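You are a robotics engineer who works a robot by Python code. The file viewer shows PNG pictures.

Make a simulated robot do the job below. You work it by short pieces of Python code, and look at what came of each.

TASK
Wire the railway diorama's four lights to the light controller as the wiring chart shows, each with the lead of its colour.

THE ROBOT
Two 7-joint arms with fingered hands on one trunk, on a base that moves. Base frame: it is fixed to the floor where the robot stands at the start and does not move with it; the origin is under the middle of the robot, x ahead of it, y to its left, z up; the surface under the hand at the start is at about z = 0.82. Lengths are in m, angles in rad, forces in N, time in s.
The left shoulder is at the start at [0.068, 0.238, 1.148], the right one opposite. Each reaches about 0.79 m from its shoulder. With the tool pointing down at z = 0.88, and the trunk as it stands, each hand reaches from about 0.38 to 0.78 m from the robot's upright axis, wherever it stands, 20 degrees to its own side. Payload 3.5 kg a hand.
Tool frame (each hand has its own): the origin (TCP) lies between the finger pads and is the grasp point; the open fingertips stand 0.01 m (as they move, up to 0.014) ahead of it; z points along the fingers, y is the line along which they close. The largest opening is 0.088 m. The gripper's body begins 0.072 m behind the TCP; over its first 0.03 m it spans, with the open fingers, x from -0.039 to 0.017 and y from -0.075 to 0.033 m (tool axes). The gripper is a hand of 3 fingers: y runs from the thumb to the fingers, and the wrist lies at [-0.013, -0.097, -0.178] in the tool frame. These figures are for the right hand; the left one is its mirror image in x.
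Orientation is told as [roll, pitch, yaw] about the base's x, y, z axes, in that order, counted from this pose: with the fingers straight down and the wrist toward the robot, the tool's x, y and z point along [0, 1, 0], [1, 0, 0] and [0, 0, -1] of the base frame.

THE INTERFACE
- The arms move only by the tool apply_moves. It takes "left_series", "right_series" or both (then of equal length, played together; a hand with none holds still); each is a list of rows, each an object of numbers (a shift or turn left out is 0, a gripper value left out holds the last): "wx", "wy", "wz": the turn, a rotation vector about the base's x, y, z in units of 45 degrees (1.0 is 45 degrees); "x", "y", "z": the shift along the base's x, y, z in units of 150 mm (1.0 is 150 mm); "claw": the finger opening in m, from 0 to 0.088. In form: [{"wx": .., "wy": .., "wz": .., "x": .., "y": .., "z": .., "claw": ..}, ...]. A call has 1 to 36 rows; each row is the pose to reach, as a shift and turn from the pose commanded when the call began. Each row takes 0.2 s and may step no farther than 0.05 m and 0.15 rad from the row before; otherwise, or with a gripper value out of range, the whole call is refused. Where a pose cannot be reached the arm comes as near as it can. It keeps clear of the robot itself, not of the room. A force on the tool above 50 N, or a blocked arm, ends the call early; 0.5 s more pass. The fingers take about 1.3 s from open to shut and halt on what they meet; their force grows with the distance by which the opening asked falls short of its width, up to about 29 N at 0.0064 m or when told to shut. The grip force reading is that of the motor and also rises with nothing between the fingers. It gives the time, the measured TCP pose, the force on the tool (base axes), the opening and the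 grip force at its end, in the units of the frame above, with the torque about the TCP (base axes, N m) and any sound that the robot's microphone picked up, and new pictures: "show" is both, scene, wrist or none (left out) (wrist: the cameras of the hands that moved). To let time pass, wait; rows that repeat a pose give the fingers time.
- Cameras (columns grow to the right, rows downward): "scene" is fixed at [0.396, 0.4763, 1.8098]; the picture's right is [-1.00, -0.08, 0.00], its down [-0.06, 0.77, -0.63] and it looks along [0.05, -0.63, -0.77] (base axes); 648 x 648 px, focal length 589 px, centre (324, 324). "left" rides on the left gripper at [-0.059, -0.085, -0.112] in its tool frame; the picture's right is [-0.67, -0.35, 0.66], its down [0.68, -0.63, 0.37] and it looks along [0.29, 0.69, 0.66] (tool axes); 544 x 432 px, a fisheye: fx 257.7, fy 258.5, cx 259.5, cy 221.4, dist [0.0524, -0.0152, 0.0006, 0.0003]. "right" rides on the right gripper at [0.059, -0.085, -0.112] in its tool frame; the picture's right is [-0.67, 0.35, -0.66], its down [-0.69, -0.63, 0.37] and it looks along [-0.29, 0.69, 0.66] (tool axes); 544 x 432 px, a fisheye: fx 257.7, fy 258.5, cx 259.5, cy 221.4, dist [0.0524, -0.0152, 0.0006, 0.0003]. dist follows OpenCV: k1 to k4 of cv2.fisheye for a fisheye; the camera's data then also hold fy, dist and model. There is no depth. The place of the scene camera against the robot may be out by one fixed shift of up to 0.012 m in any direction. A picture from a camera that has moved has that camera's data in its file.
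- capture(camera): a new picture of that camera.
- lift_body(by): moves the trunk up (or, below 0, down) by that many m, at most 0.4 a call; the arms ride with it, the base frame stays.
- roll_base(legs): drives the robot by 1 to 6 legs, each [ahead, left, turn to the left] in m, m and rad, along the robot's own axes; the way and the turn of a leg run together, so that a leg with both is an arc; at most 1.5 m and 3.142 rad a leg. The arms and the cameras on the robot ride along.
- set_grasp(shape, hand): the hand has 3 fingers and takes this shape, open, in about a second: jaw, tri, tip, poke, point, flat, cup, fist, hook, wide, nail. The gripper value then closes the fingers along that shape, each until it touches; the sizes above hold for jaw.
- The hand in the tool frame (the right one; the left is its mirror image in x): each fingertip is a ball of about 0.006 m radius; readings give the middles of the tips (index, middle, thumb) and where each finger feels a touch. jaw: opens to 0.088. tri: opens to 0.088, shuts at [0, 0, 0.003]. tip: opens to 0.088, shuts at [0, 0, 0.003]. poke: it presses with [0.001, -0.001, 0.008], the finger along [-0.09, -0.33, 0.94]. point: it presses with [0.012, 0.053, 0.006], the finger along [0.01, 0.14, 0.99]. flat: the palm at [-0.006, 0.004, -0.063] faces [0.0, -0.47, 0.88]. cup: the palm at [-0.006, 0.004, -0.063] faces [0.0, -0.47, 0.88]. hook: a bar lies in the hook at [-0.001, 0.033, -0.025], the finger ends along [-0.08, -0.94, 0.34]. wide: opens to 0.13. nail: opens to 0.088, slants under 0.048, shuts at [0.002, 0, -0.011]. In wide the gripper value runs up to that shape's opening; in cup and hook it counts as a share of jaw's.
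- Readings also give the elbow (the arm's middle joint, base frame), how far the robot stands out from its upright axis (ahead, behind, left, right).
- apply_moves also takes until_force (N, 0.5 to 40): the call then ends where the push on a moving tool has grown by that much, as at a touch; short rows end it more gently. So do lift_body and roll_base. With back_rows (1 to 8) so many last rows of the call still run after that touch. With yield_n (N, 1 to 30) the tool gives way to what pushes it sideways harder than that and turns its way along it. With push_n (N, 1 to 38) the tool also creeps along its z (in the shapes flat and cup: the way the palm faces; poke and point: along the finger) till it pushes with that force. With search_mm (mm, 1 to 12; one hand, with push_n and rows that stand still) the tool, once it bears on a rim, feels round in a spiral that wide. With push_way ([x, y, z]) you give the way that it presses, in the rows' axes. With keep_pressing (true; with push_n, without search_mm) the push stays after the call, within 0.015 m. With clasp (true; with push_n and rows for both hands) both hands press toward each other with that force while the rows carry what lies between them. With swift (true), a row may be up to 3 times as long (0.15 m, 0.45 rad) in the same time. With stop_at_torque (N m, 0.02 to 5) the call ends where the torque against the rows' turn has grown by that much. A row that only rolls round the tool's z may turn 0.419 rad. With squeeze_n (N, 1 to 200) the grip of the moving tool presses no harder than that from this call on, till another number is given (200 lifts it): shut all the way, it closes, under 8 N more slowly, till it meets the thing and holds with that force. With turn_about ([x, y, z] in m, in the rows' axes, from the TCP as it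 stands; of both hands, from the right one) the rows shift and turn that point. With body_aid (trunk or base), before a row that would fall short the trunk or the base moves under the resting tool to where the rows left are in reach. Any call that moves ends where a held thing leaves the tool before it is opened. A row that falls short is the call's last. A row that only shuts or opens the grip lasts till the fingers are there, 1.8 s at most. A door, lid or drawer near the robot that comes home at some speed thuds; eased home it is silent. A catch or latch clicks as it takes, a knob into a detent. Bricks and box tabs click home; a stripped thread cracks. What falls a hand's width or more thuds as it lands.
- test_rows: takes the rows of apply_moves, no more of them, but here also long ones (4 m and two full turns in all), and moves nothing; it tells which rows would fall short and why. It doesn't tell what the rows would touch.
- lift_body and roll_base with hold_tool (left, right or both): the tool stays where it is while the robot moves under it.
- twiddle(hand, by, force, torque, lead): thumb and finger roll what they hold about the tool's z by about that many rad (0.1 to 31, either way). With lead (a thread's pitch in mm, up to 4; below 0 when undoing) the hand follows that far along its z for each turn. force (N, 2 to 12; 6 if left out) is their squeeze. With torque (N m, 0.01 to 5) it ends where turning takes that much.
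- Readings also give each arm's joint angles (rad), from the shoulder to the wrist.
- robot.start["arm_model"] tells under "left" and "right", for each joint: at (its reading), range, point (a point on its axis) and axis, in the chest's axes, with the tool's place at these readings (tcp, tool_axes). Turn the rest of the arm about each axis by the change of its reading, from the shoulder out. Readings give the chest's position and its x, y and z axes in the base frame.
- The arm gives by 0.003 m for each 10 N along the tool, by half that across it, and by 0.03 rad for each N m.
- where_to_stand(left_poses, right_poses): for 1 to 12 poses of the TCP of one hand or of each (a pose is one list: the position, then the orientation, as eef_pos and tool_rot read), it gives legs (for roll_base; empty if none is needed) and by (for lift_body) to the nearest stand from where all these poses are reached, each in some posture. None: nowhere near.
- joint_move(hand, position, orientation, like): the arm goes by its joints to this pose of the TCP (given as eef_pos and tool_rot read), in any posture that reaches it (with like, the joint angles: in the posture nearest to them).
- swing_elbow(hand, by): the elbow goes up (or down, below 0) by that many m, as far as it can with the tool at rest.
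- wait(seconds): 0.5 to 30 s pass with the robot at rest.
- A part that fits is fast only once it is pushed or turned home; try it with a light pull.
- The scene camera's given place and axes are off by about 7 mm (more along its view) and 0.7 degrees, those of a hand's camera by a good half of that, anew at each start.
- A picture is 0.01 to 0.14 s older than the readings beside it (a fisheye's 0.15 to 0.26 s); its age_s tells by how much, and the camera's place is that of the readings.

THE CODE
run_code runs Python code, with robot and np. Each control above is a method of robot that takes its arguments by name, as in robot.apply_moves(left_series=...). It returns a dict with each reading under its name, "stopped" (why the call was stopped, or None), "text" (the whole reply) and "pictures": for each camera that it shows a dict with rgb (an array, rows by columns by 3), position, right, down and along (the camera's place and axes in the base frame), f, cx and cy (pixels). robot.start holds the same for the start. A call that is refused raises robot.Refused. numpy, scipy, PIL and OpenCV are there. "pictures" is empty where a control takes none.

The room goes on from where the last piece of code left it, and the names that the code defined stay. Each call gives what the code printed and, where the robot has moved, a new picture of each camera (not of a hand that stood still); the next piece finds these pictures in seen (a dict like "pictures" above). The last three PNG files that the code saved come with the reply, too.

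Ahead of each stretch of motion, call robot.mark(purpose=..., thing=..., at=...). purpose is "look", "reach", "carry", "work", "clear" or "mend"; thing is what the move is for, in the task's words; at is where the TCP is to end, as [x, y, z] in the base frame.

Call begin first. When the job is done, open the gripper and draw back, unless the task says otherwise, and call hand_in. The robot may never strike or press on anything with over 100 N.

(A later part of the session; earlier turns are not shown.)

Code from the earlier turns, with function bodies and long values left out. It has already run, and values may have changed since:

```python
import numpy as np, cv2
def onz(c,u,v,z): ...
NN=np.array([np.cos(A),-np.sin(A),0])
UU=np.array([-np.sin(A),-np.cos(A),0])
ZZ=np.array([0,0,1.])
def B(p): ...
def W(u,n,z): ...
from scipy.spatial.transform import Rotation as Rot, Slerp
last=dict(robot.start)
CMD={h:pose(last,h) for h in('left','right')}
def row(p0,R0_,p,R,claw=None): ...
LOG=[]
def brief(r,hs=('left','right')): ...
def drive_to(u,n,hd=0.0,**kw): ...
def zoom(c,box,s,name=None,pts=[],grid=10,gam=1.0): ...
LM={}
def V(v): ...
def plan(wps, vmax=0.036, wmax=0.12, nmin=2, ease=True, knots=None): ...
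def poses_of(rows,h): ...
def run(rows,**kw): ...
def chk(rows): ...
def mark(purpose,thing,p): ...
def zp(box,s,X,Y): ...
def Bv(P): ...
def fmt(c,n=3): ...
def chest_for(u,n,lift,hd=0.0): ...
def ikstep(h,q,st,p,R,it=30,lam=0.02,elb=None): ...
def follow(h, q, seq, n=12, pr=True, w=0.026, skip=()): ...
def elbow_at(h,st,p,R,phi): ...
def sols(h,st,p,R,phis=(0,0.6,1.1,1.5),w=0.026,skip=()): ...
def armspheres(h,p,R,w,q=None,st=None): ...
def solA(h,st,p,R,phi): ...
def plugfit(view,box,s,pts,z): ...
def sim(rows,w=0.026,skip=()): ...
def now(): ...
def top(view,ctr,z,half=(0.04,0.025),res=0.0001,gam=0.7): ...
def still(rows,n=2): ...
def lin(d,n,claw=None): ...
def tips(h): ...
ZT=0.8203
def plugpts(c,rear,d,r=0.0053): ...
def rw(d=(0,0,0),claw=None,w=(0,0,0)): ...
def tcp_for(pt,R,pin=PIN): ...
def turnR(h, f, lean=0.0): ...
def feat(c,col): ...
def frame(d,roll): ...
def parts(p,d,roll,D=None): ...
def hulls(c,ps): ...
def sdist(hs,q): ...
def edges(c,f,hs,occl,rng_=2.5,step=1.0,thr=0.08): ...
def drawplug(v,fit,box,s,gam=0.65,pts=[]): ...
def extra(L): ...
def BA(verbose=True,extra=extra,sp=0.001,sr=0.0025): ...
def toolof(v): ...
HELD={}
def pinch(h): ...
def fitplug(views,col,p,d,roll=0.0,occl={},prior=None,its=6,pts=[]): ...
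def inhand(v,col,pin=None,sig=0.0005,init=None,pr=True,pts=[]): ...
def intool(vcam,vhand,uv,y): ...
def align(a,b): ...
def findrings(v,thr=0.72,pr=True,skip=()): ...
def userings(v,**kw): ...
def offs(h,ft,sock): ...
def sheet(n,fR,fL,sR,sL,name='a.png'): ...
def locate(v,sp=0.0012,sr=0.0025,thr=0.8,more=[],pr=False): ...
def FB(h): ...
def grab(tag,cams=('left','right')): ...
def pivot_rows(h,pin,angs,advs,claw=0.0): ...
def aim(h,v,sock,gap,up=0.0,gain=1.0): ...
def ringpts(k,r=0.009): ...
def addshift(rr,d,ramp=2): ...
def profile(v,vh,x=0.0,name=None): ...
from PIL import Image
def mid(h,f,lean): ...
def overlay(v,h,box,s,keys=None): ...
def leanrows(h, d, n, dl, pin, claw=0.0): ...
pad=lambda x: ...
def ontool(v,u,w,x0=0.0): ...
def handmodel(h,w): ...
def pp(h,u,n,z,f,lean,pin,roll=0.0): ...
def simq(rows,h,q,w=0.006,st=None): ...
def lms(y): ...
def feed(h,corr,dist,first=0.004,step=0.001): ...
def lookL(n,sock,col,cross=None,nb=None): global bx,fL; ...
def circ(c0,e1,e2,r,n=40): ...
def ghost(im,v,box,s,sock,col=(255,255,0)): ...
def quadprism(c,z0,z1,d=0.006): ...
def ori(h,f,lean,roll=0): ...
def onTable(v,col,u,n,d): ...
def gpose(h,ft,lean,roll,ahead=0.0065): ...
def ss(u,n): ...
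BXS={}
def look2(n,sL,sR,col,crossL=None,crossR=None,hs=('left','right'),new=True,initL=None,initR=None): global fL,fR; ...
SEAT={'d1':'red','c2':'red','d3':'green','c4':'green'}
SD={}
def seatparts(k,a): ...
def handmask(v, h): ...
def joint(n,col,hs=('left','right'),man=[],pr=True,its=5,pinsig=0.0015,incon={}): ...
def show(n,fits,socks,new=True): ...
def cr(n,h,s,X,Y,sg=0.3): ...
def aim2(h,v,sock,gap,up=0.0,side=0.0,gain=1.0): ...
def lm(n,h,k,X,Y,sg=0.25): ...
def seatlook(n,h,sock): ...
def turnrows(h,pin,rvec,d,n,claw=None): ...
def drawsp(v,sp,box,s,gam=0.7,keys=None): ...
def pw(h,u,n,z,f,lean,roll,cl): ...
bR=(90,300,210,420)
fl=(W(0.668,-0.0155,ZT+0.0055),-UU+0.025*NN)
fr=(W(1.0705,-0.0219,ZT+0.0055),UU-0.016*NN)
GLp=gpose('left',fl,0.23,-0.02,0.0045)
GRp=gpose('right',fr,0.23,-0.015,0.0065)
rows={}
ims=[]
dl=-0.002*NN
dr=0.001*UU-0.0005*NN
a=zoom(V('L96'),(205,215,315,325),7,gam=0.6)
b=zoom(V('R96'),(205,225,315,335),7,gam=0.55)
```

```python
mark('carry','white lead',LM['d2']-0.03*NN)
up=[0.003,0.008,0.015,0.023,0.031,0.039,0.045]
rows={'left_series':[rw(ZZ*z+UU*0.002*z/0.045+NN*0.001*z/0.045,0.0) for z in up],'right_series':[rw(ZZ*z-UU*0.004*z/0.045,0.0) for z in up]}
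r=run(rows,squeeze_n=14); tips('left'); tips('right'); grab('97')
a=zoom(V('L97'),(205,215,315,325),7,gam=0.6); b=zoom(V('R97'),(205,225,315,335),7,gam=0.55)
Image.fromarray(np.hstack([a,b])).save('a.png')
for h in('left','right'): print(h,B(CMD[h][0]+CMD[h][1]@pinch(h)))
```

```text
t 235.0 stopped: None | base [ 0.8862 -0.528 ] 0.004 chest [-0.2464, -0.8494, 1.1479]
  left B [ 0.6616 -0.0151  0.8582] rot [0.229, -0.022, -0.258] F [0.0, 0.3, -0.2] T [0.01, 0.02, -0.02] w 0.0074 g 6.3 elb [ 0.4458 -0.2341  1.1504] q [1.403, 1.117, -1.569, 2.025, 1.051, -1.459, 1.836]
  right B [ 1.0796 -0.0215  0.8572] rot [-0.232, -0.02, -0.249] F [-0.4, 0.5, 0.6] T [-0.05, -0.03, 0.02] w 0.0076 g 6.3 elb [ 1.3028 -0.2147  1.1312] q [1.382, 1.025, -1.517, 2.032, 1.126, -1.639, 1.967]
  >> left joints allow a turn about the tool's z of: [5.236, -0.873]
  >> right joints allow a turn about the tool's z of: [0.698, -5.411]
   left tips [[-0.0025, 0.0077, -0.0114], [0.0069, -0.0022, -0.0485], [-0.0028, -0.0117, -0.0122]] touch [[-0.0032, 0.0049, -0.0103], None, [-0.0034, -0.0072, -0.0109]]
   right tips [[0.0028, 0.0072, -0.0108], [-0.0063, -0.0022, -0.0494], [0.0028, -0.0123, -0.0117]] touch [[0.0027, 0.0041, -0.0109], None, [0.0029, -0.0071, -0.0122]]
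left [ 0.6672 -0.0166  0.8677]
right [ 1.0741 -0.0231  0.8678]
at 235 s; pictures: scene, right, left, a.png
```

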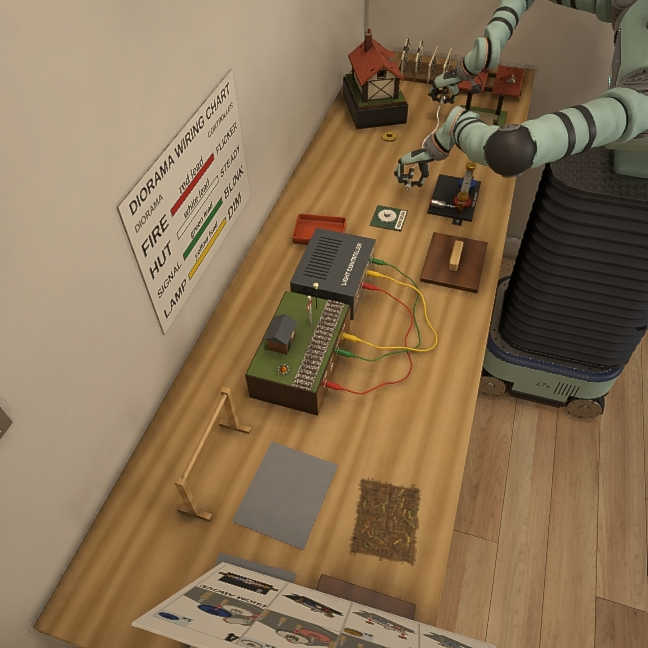

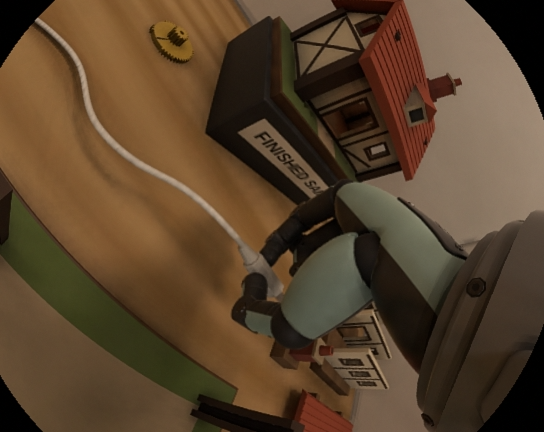

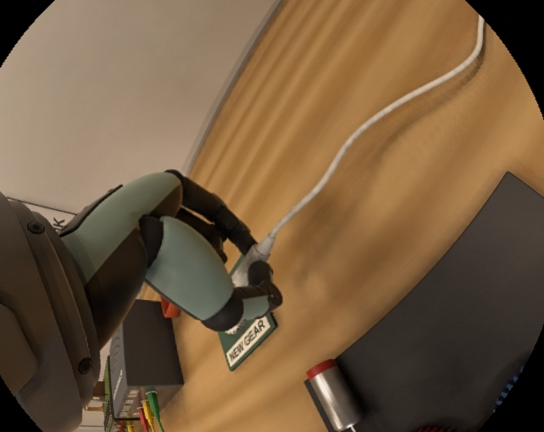

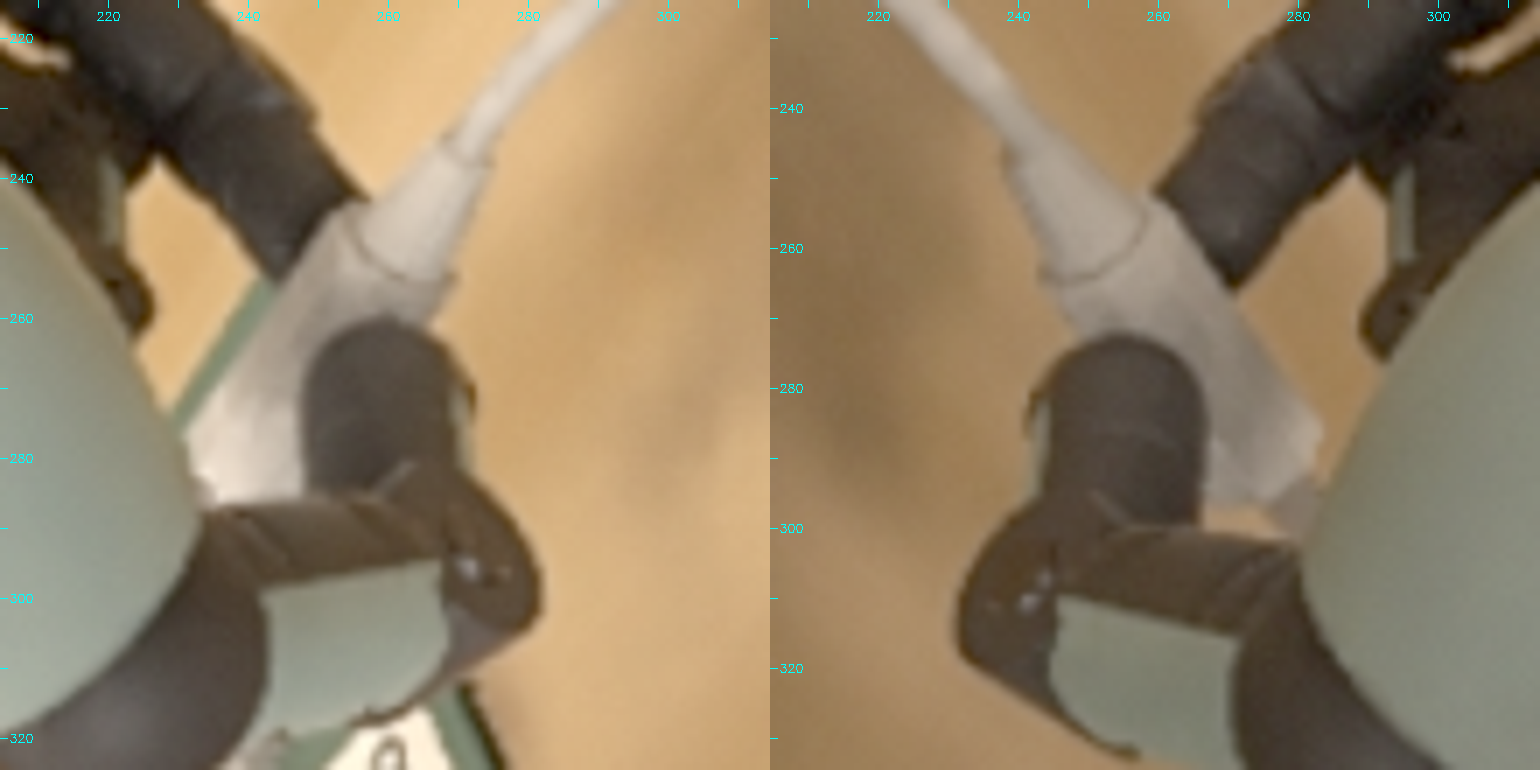

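```python
PLw=[-0.003,-0.001,-0.011]; PRw=[0.0028,-0.0012,-0.0115]
wps={'left':[pp('left',0.670,-0.022,0.91,0,0.33,PLw),pp('left',0.677,-0.04,0.975,0,0.5,PLw)],'right':[pp('right',1.076,-0.026,0.91,0,0.33,PRw),pp('right',1.083,-0.04,0.975,0,0.5,PRw)]}
rows=plan(wps,vmax=0.022,wmax=0.06); chk(rows); sim(rows,0.007)
st0=chest_for(0.8862,-0.528,0,0.004); st1=chest_for(0.172,-0.53,0); du=0.172-0.8862
for h,u,pin,s_,roll in(('left',0.677,PLw,'d2',0.08),('right',1.083,PRw,'c1',0.12)):
    q=last[h+'_joint angles']
    for p,R in poses_of(rows,h): q,_,_,_=ikstep(h,q,last,p,R,8)
    sg=-1 if h=='left' else 1; us=B(LM[s_])[0]
    seq=[pp(h,u,-0.04,0.975,0,0.5,pin)[:2]+(st0,),pp(h,u+du,-0.04,0.975,0,0.5,pin)[:2]+(st1,),
         pp(h,0.1665+sg*0.186,-0.065,0.93,0.35,0.45,pin,roll*0.3)[:2]+(st1,),pp(h,0.1665+sg*0.135,-0.085,0.90,0.7,0.33,pin,roll*0.7)[:2]+(st1,),pp(h,us,-0.05,0.875,1,0.25,pin,roll)[:2]+(st1,),pp(h,us,-0.014,0.8594,1,0.35,pin,roll)[:2]+(st1,)]
    follow(h,q,seq,n=25,w=0.007)
```

```text
6 rows: ['every row is in reach']
left q [ 1.72  1.07 -1.6   2.14  1.54 -1.97  1.97] err 0.0000 elb [ 0.48  -0.212  1.217] path fing/gearbox 28 end fing/gearbox 94 cam/gearbox 127 palm/gearbox 143
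right q [ 1.68  1.04 -1.54  2.13  1.57 -2.04  2.01] err 0.0000 elb [ 1.285 -0.204  1.206] path fing/posts 34 end fing/posts 77 fing/house 89 palm/house 107
  left [-0.045 -0.039  0.967] q [ 1.71  1.07 -1.6   2.13  1.54 -1.96  1.96] err 0.000 0.000 elb [-0.23 -0.21  1.22] | path fing/signal 55 | end fing/dio 75 palm/dio 107 fing/hut 111
  left [-0.025 -0.06   0.921] q [ 1.5   1.22 -1.54  2.29  1.06 -1.44  1.38] err 0.000 0.000 elb [-0.28 -0.25  1.18] | path fing/dio 52 | end fing/dio 53 palm/dio 83 fing/hut 113
  left [ 0.029 -0.079  0.891] q [ 1.47  1.21 -1.58  2.22  1.04 -0.88  0.7 ] err 0.000 0.000 elb [-0.28 -0.25  1.17] | path fing/dio 53 | end fing/dio 67 palm/dio 85 palm/table 112
  left [ 0.074 -0.044  0.865] q [ 1.57  1.01 -1.7   1.84  1.77 -0.59 -0.42] err 0.000 0.000 elb [-0.23 -0.21  1.17] | path fing/dio 39 | end fing/dio 39 palm/dio 46 flange/dio 70
  left [ 0.074 -0.007  0.85 ] q [ 1.53  0.96 -1.68  1.73  1.68 -0.53 -0.49] err 0.000 0.000 elb [-0.22 -0.2   1.16] | path fing/dio 6 | end fing/dio 6 palm/dio 12 flange/dio 43
  right [ 0.377 -0.039  0.966] q [ 1.67  1.03 -1.54  2.11  1.57 -2.03  2.  ] err 0.000 0.000 elb [ 0.57 -0.21  1.2 ] | path fing/house 67 | end fing/ctl 76 palm/ctl 110 fing/press 134
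  right [ 0.358 -0.06   0.921] q [ 1.45  1.18 -1.47  2.28  1.1  -1.52  1.38] err 0.000 0.000 elb [ 0.62 -0.24  1.17] | path fing/ctl 54 | end fing/ctl 54 palm/ctl 85 fing/press 88
  right [ 0.304 -0.079  0.89 ] q [ 1.42  1.16 -1.49  2.2   1.11 -0.99  0.69] err 0.000 0.000 elb [ 0.62 -0.24  1.16] | path fing/ctl 54 | end fing/ctl 68 fing/press 82 palm/ctl 86
  right [ 0.259 -0.044  0.864] q [ 1.49  0.97 -1.57  1.83  1.69 -0.74 -0.3 ] err 0.000 0.000 elb [ 0.57 -0.2   1.15] | path fing/ctl 40 | end fing/ctl 40 fing/dio 46 palm/ctl 48
  right [ 0.259 -0.007  0.849] q [ 1.45  0.92 -1.55  1.72  1.61 -0.68 -0.38] err 0.000 0.000 elb [ 0.56 -0.2   1.14] | path fing/ctl 6 | end fing/ctl 6 palm/ctl 13 fing/dio 21
at 235 s; pictures: scene
```

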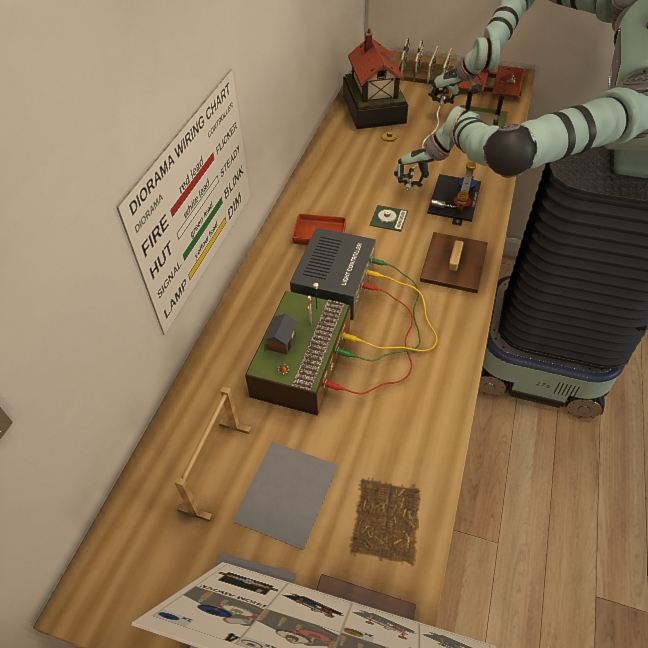

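```python
for k in rows:
    for x in rows[k]: x['claw']=0.0
r=run(rows,squeeze_n=14); tips('left'); tips('right')
assert r['stopped'] is None and r['left_touch'][0] is not None and r['right_touch'][0] is not None and pinch('left')[2]<-0.008 and pinch('right')[2]<-0.008
r=drive_to(0.18,-0.53); brief(r); tips('left'); tips('right'); grab('98',('left','right','scene')); now()
a=zoom(V('L98'),(205,215,315,325),7,gam=0.6); b=zoom(V('R98'),(205,225,315,335),7,gam=0.55)
Image.fromarray(np.hstack([a,b])).save('a.png')
for h in('left','right'): print(h,B(CMD[h][0]+CMD[h][1]@pinch(h)))
```

```text
t 236.7 stopped: None | base [ 0.8862 -0.528 ] 0.004 chest [-0.2482, -0.8495, 1.1493]
  left B [ 0.6678 -0.0392  0.9666] rot [0.502, -0.006, -0.228] F [-0.9, -0.2, -0.3] T [-0.02, 0.0, -0.01] w 0.0075 g 6.7 elb [ 0.4788 -0.2143  1.2209] q [1.728, 1.075, -1.614, 2.15, 1.543, -1.974, 1.993]
  right B [ 1.0922 -0.0373  0.9663] rot [-0.497, 0.005, -0.229] F [-0.3, 0.7, -0.2] T [-0.03, 0.03, -0.01] w 0.0073 g 6.1 elb [ 1.2881 -0.2053  1.2098] q [1.674, 1.045, -1.539, 2.136, 1.576, -2.044, 2.009]
  >> left joints allow a turn about the tool's z of: [2.443, -1.047]
  >> right joints allow a turn about the tool's z of: [1.222, -2.443]
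   left tips [[-0.0025, 0.0077, -0.0114], [0.0069, -0.0022, -0.0485], [-0.0016, -0.0123, -0.0124]] touch [[-0.0031, 0.005, -0.0105], None, [-0.0031, -0.0073, -0.0109]]
   right tips [[0.0028, 0.0072, -0.0108], [-0.0063, -0.0022, -0.0494], [0.0018, -0.012, -0.0128]] touch [[0.0034, 0.0044, -0.0108], None, [0.0033, -0.0069, -0.0122]]
t 240.6 stopped: None | base [ 0.1875 -0.534 ] 0.011 chest [-0.092, -0.1619, 1.1492]
  left B [-0.039  -0.0469  0.9669] rot [0.499, -0.003, -0.218] F [0.1, 0.5, 0.0] T [-0.02, 0.0, 0.02] w 0.0071 g 6.9 elb [-0.2242 -0.2233  1.2202] q [1.73, 1.072, -1.614, 2.149, 1.545, -1.974, 1.995]
  right B [ 0.3836 -0.0422  0.9669] rot [-0.502, 0.004, -0.223] F [-0.1, -0.1, -0.3] T [0.0, 0.0, -0.01] w 0.0074 g 6.0 elb [ 0.5832 -0.2113  1.2103] q [1.674, 1.047, -1.539, 2.136, 1.576, -2.042, 2.009]
   left tips [[-0.0025, 0.0077, -0.0114], [0.0069, -0.0022, -0.0485], [-0.0016, -0.0123, -0.0124]] touch [[-0.0028, 0.0045, -0.0097], None, [-0.003, -0.0068, -0.0103]]
   right tips [[0.0028, 0.0072, -0.0108], [-0.0063, -0.0022, -0.0494], [0.0018, -0.012, -0.0128]] touch [[0.0034, 0.004, -0.0109], None, [0.0031, -0.0063, -0.0123]]
left fing/dio 76 palm/dio 109 fing/hut 113
right fing/ctl 77 palm/ctl 112 fing/press 133
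left [-0.0316 -0.048   0.9743]
right [ 0.3752 -0.0434  0.9755]
at 241 s; pictures: scene, right, left, a.png
```

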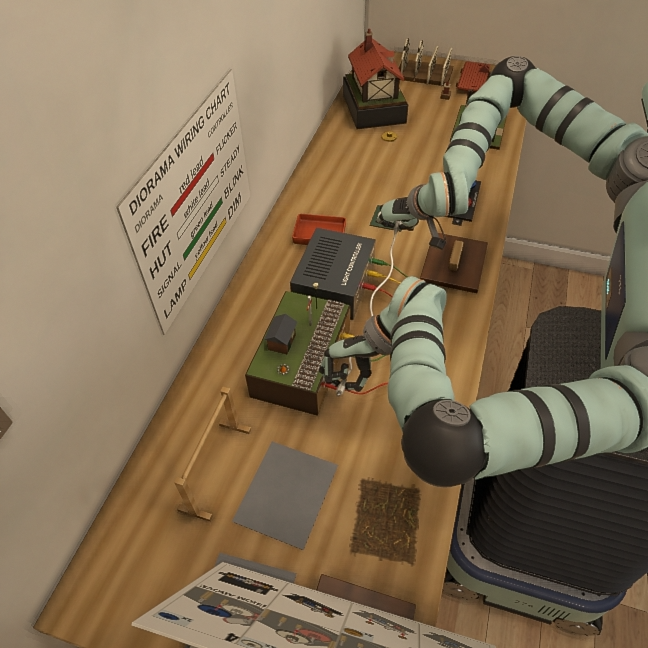

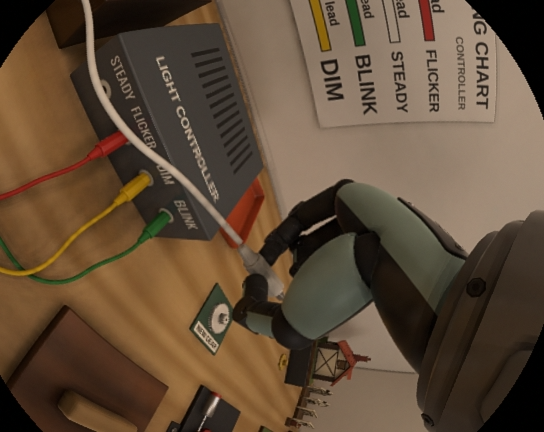

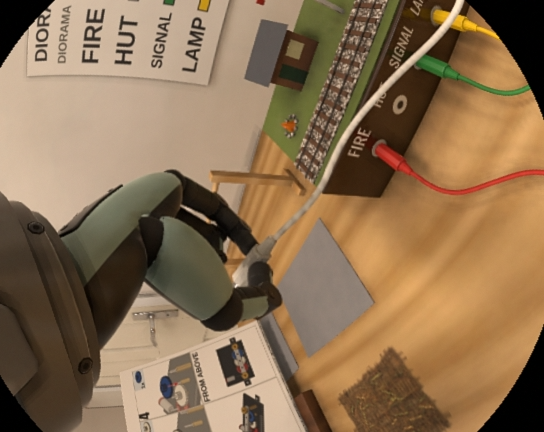

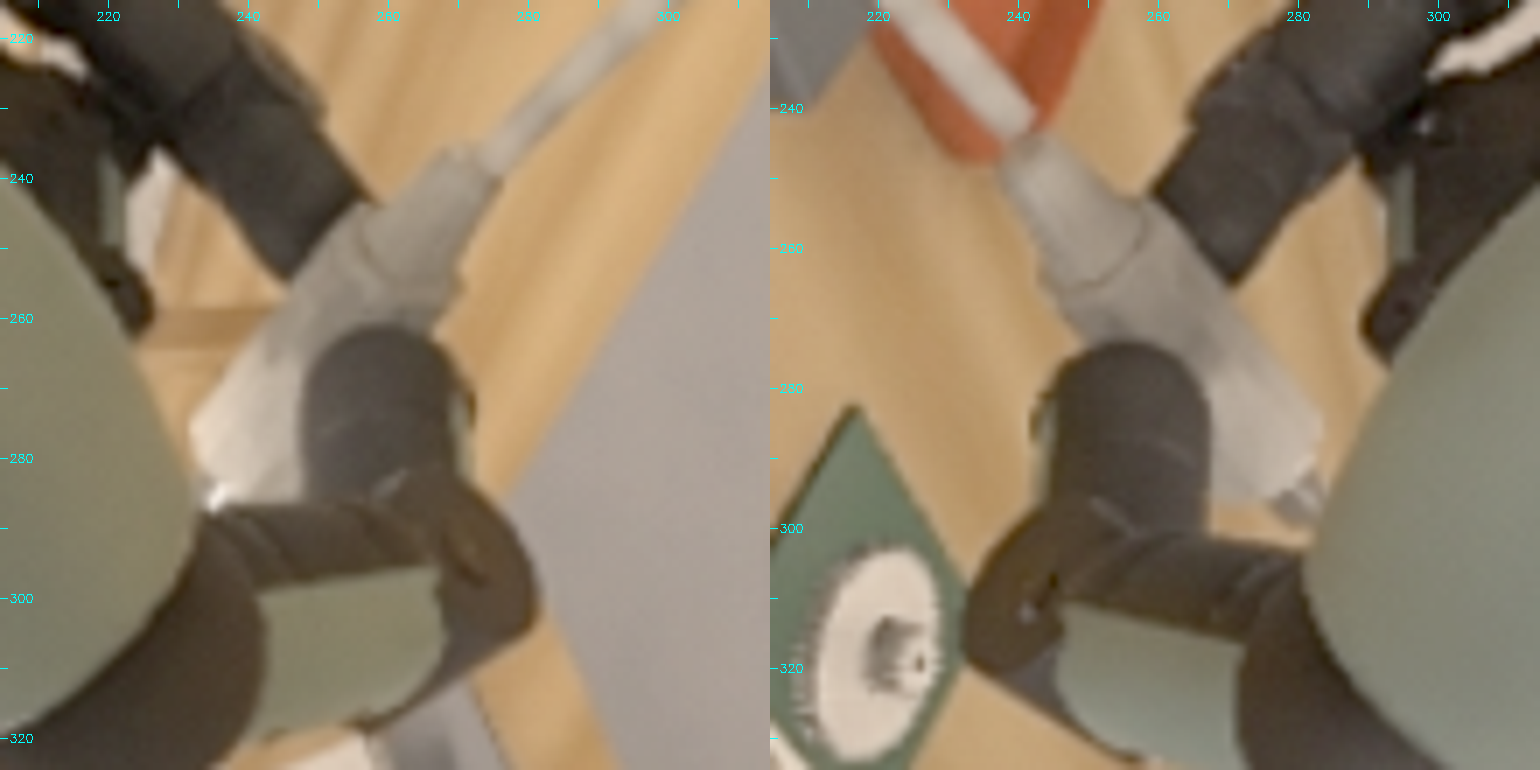

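```python
RL={'left':0.08,'right':0.12}; SO={'left':'d2','right':'c1'}; PW={'left':PLw,'right':PRw}
wps={}
for h in('left','right'):
    sg=-1 if h=='left' else 1; us=B(LM[SO[h]])[0]; pin=PW[h]; ro=RL[h]
    wps[h]=[pp(h,0.168+sg*0.186,-0.078,0.93,0.35,0.45,pin,ro*0.3),pp(h,0.167+sg*0.135,-0.092,0.897,0.7,0.33,pin,ro*0.7),pp(h,us,-0.052,0.873,1,0.25,pin,ro)]
rows=plan(wps,vmax=0.022,wmax=0.10); ok=chk(rows); sim(rows,0.007); assert ok
for k in rows:
    for x in rows[k]: x['claw']=0.0
r=run(rows,squeeze_n=14); tips('left'); tips('right'); grab('99'); now()
a=zoom(V('L99'),(205,215,315,325),7,gam=0.6); b=zoom(V('R99'),(205,225,315,335),7,gam=0.55)
Image.fromarray(np.hstack([a,b])).save('a.png')
for h in('left','right'): print(h,B(CMD[h][0]+CMD[h][1]@pinch(h)))
```

```text
16 rows: ['every row is in reach']
left q [ 1.62  1.01 -1.78  1.82  1.84 -0.53 -0.51] err 0.0000 elb [-0.221 -0.214  1.184] path fing/dio 41 end fing/dio 41 palm/dio 48 flange/dio 70
right q [ 1.53  0.95 -1.62  1.82  1.68 -0.7  -0.28] err 0.0000 elb [ 0.569 -0.199  1.161] path fing/ctl 42 end fing/ctl 42 fing/dio 48 palm/ctl 49
t 244.3 stopped: None | base [ 0.1825 -0.536 ] 0.009 chest [-0.0921, -0.1645, 1.1495]
  left B [ 0.0759 -0.047   0.8627] rot [0.255, 0.079, -1.805] F [0.4, -0.3, -0.6] T [0.02, -0.02, 0.03] w 0.0059 g 6.5 elb [-0.2209 -0.2173  1.1856] q [1.616, 1.025, -1.77, 1.847, 1.803, -0.532, -0.483]
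  right B [ 0.2618 -0.0461  0.8631] rot [-0.247, 0.119, 1.343] F [0.3, -0.3, -0.4] T [0.0, 0.0, 0.0] w 0.0068 g 6.3 elb [ 0.5771 -0.1981  1.1564] q [1.51, 0.962, -1.588, 1.841, 1.667, -0.73, -0.257]
  >> left joints allow a turn about the tool's z of: [4.014, 0.0]
  >> right joints allow a turn about the tool's z of: [2.793, -4.014]
   left tips [[-0.0031, 0.0082, -0.0103], [0.0069, -0.0022, -0.0485], [-0.0028, -0.0102, -0.011]] touch [[-0.0028, 0.0041, -0.0085], None, [-0.0029, -0.0074, -0.0098]]
   right tips [[0.0028, 0.0072, -0.0108], [-0.0063, -0.0022, -0.0494], [0.0021, -0.0123, -0.0111]] touch [[0.0034, 0.0038, -0.0113], None, [0.0035, -0.0063, -0.0106]]
left fing/dio 42 palm/dio 48 flange/dio 70
right fing/ctl 41 palm/ctl 48 fing/dio 49
left [ 0.0749 -0.0521  0.8709]
right [ 0.2619 -0.0522  0.873 ]
at 244 s; pictures: scene, right, left, a.png
```

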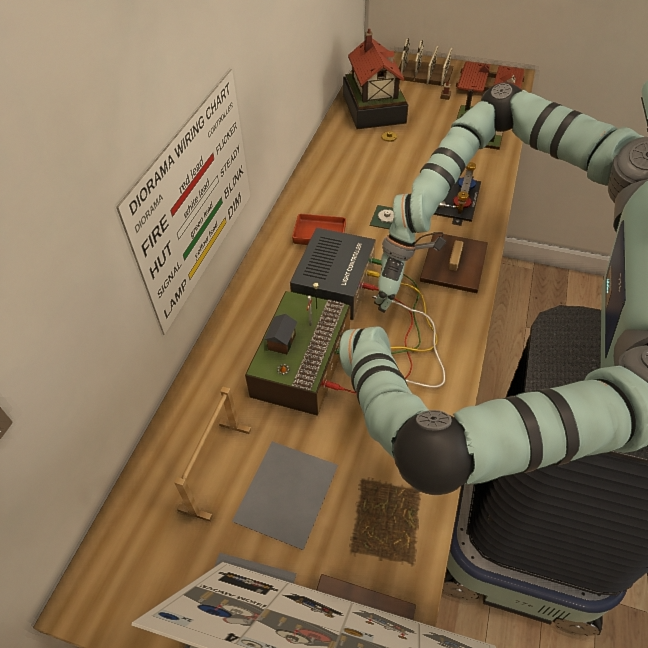

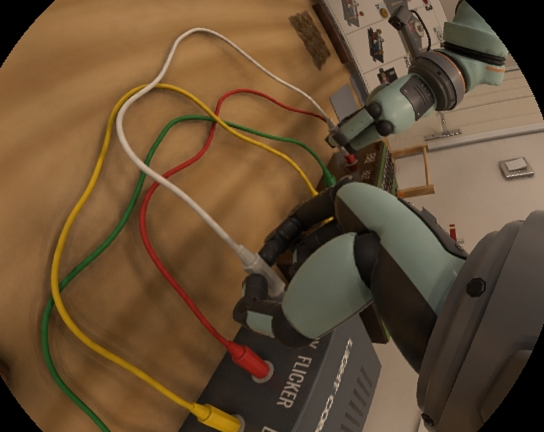

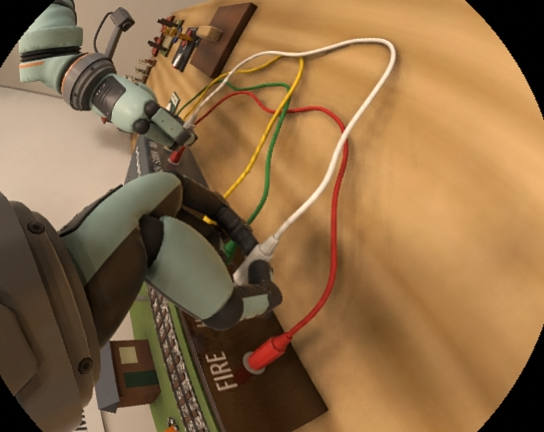

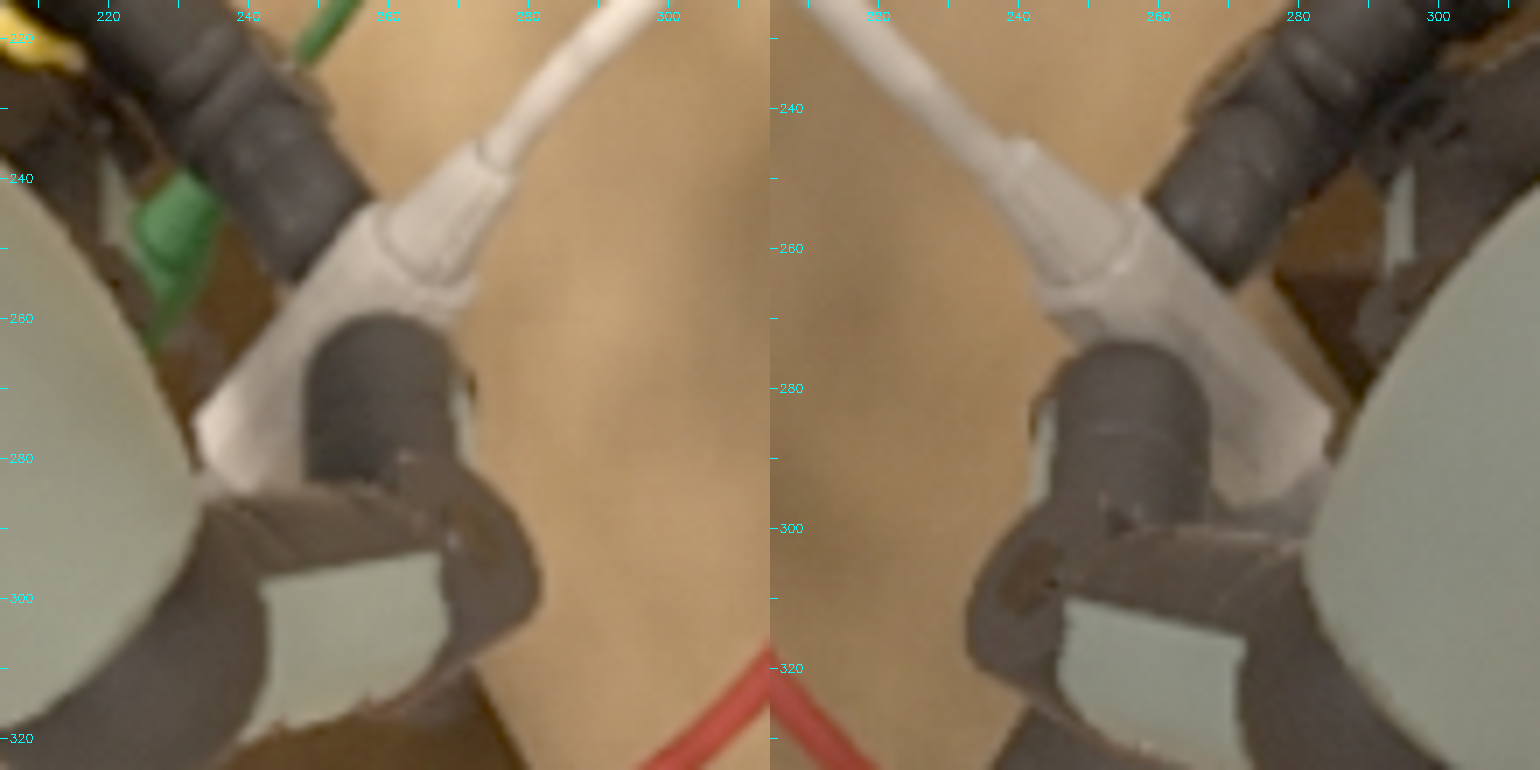

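```python
joint('92','white',hs=(),its=4)
for v,k in(('L92','d4'),('R92','c3')):
    best=None
    for ro in (0,0.35,0.7):
        def prior(p,d,r,k=k):
            e=LM[k]-(p+0.0262*d); return e/0.0003
        ft=fitplug([v],'yellow',LM[k]-0.0262*NN,NN+0.03*ZZ,ro,{},prior)
        if best is None or ft[5]<best[5]: best=ft
    ft=best; print(k,'front-sock',np.round((B(ft[0]+0.0262*ft[1])-B(LM[k]))*1000,1),'dir',np.round([ft[1]@UU,ft[1]@ZZ],3),'roll',ft[2],'rms',ft[5])
    SD[k]=np.array([ft[1]@UU,ft[1]@ZZ,ft[2]]); SEAT[k]='yellow'
HELD['left']=(np.array([-0.011,0.0,-0.011]),np.array([0.97,-0.05,0.2])); HELD['right']=(np.array([0.0105,-0.001,-0.0125]),np.array([-0.98,0.0,0.15]))
joint('99','white',hs=(),its=4)
fL=inhand('L99','white',pinch('left'),init=HELD['left']); fR=inhand('R99','white',pinch('right'),init=HELD['right'])
HROLL={'left':fL[2],'right':fR[2]}
show('99',{'left':fL,'right':fR},SO)
```

```text
L92 ['d2'] dv [-0.8  2.5 -0.5  0.5  0.2 -0.1] res [0. 0.]
R92 ['c1'] dv [-1.5  1.1 -0.5 -0.1  0.5  1.1] res [-0.  0.]
dv [-1.1  2.5 -0.3  0.3  0.2 -0.7 -0.6  1.6 -2.   0.1  0.1  0.6] rings {'L92': ['d2'], 'R92': ['c1']} edges [('L92', 'd1', 102), ('L92', 'd3', 119), ('R92', 'c2', 121), ('R92', 'c4', 116)] bias [-0.09  0.  ]
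d4 front-sock [0.4 0.2 0.2] dir [ 0.047 -0.031] roll 0.5885059930357113 rms 0.7694827174111327
c3 front-sock [-0.  -0.3 -0.2] dir [-0.024 -0.049] roll 0.07731563138891082 rms 0.5481024413734377
L99 [] dv [0. 0. 0. 0. 0. 0.] res []
R99 [] dv [0. 0. 0. 0. 0. 0.] res []
dv [ 0.8  1.5 -0.8  0.5 -0.2 -0.2  0.3 -0.5 -0.5 -1.6  0.5  0.3] rings {'L99': [], 'R99': []} edges [('L99', 'd1', 103), ('L99', 'c2', 43), ('R99', 'd1', 24), ('R99', 'c2', 119), ('R99', 'd3', 36)] bias [0.36 0.  ]
L99 rear [-10.3  -0.5  -9.1] dir [ 0.987 -0.16  -0.001] tip [23.5 -6.  -9.1] roll 0.27 rms 0.41 n 99 | B dir [-0.137  0.955  0.262] B tip [ 0.0696 -0.0261  0.8771]
R99 rear [ 12.7   1.2 -10.8] dir [-0.981 -0.174 -0.085] tip [-20.9  -4.8 -13.7] roll -0.36 rms 0.51 n 106 | B dir [0.129 0.931 0.341] B tip [ 0.2647 -0.0288  0.8815]
left tip - socket (u,n,z) mm [ -4.2 -30.7  17.7] dir [-0.137  0.262]
  pinch - axis [ -0.7 -55.7  10.9]
right tip - socket (u,n,z) mm [  5.7 -33.7  22. ] dir [0.129 0.341]
  pinch - axis [  2.3 -58.1  13.1]
at 244 s; pictures: a.png, b.png
```

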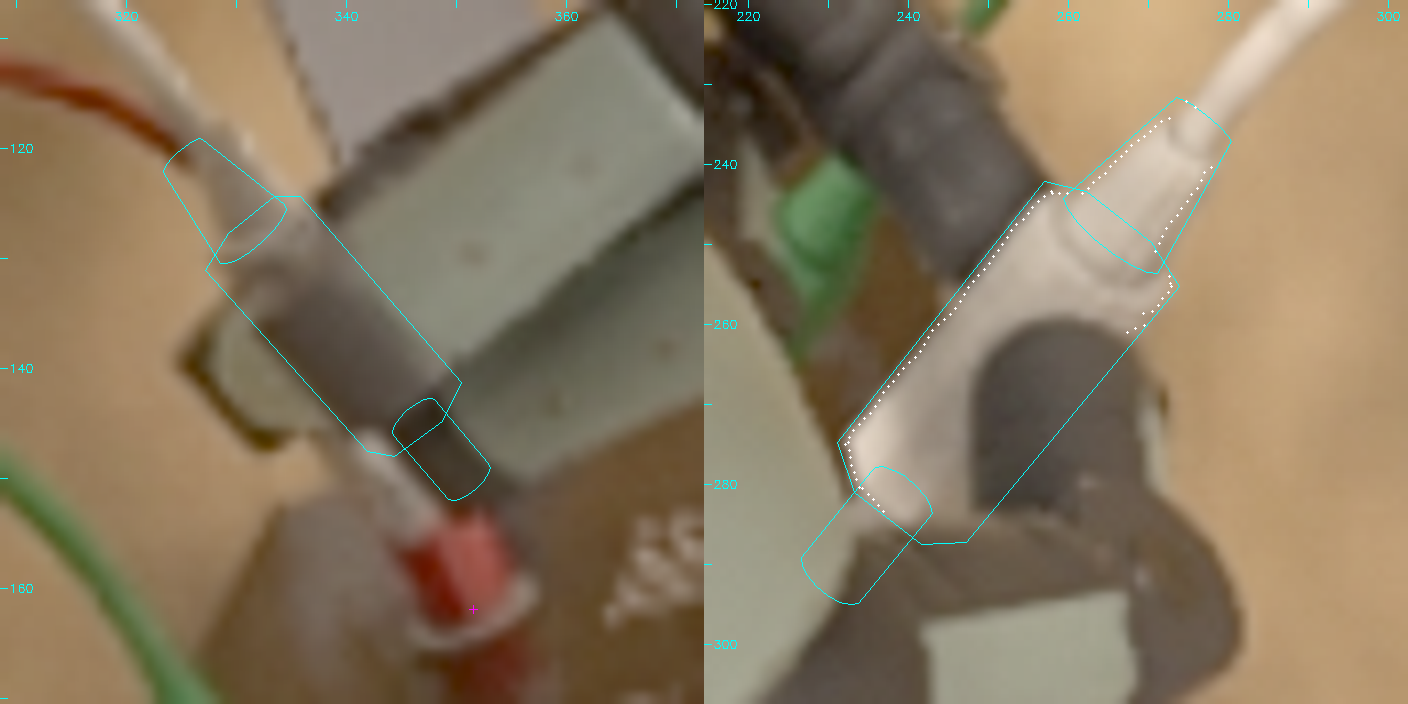

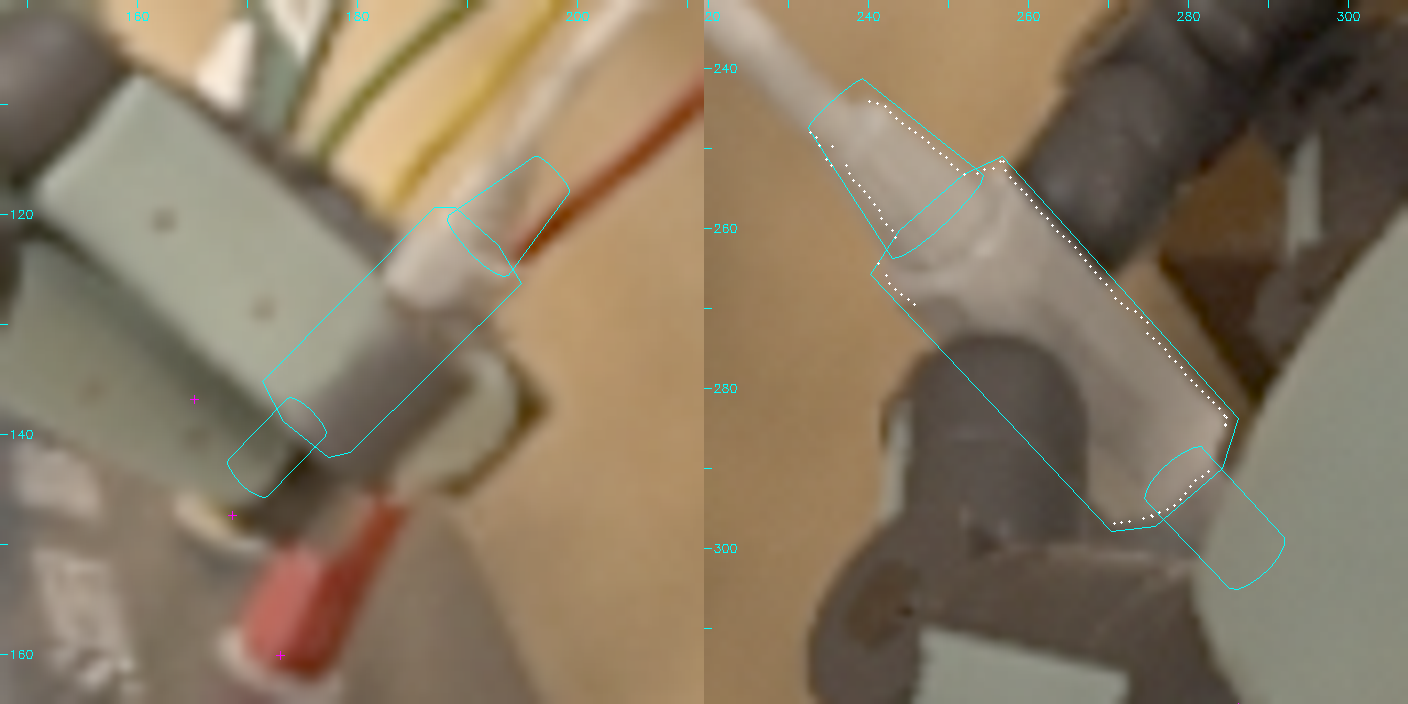

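```python
print(BXS)
a=zoom(V('R99'),BXS['left'],11,gam=0.6); b=zoom(V('L99'),BXS['right'],11,gam=0.6)
Image.fromarray(np.hstack([a,b])).save('a.png')
```

```text
{'left': (309, 107, 373, 171), 'right': (148, 101, 212, 165)}
at 244 s; pictures: a.png
```

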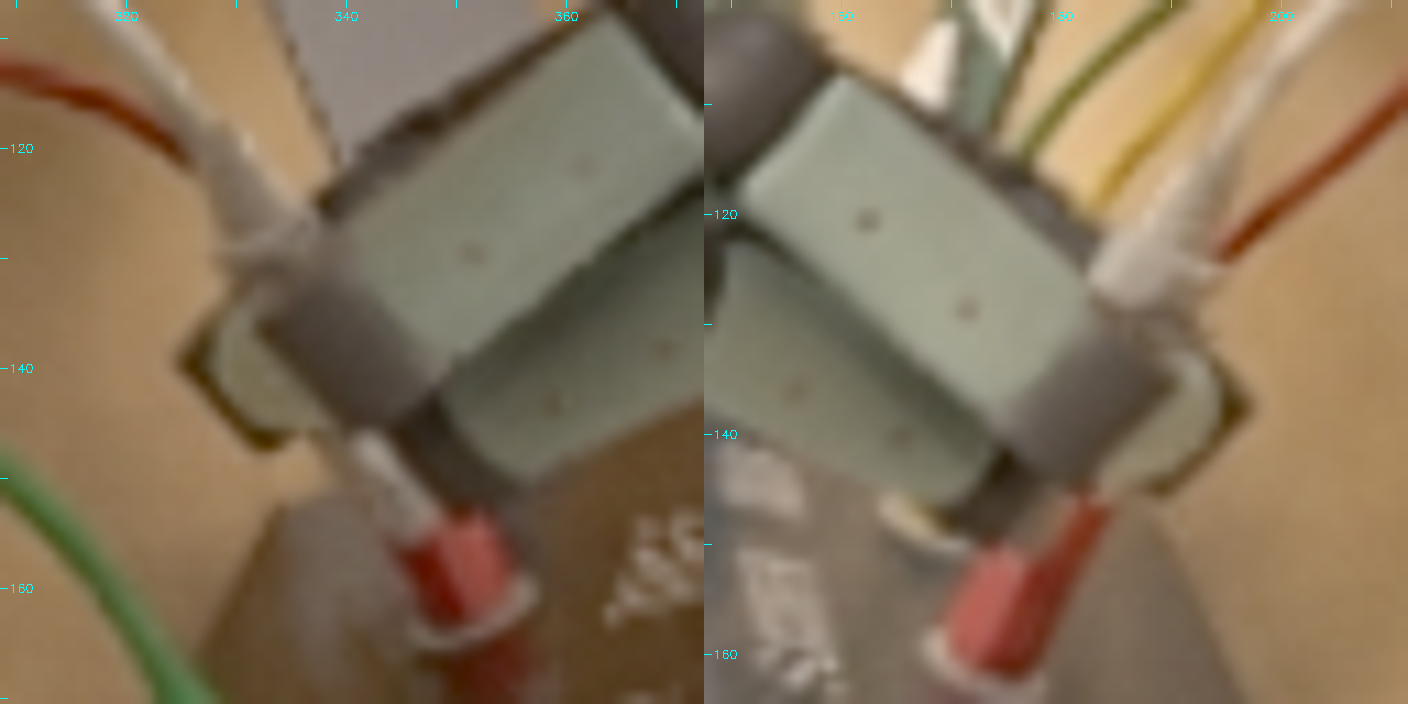

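```python
HELD['left']=(np.array([-0.0095,-0.0005,-0.011]),np.array([0.97,-0.1,0.25])); HELD['right']=(np.array([0.0115,-0.0005,-0.0135]),np.array([-0.98,-0.05,0.2]))
HROLL={'left':0.3,'right':0.3}
man=[cr('99','left',-0.0103,212,150),cr('99','left',0.0335,423,530),cr('99','right',-0.0103,518,165),cr('99','right',0.0335,331,552,0.6)]
for i in range(2): F=joint('99','white',man=man,possig=0.003,dirsig=0.15,pr=i==1)
show('99',F,SO,new=False)
```

```text
dv [ 0.6  1.7 -0.5 -1.3  0.4  1.3  0.8 -0.4 -1.  -0.5  0.3  0.1] rings {'L99': [], 'R99': []} edges [('L99', 'd1', 108), ('L99', 'c2', 32), ('L99', 'left', 98), ('R99', 'd1', 23), ('R99', 'c2', 121), ('R99', 'd3', 34), ('R99', 'right', 107)] bias [ 0.32 -0.28]
left rear [-8.4 -0.6 -9. ] dir [ 0.988 -0.006  0.157] roll -0.02
right rear [ 11.1   0.3 -11.8] dir [-0.989  0.027  0.148] roll 0.22
left tip - socket (u,n,z) mm [  0.4 -27.7  12.7] dir [0.003 0.097]
  pinch - axis [  0.3 -53.7  10.2]
right tip - socket (u,n,z) mm [  0.2 -29.8  14.5] dir [-0.043  0.094]
  pinch - axis [  1.3 -55.9  12.1]
at 244 s; pictures: a.png, b.png
```

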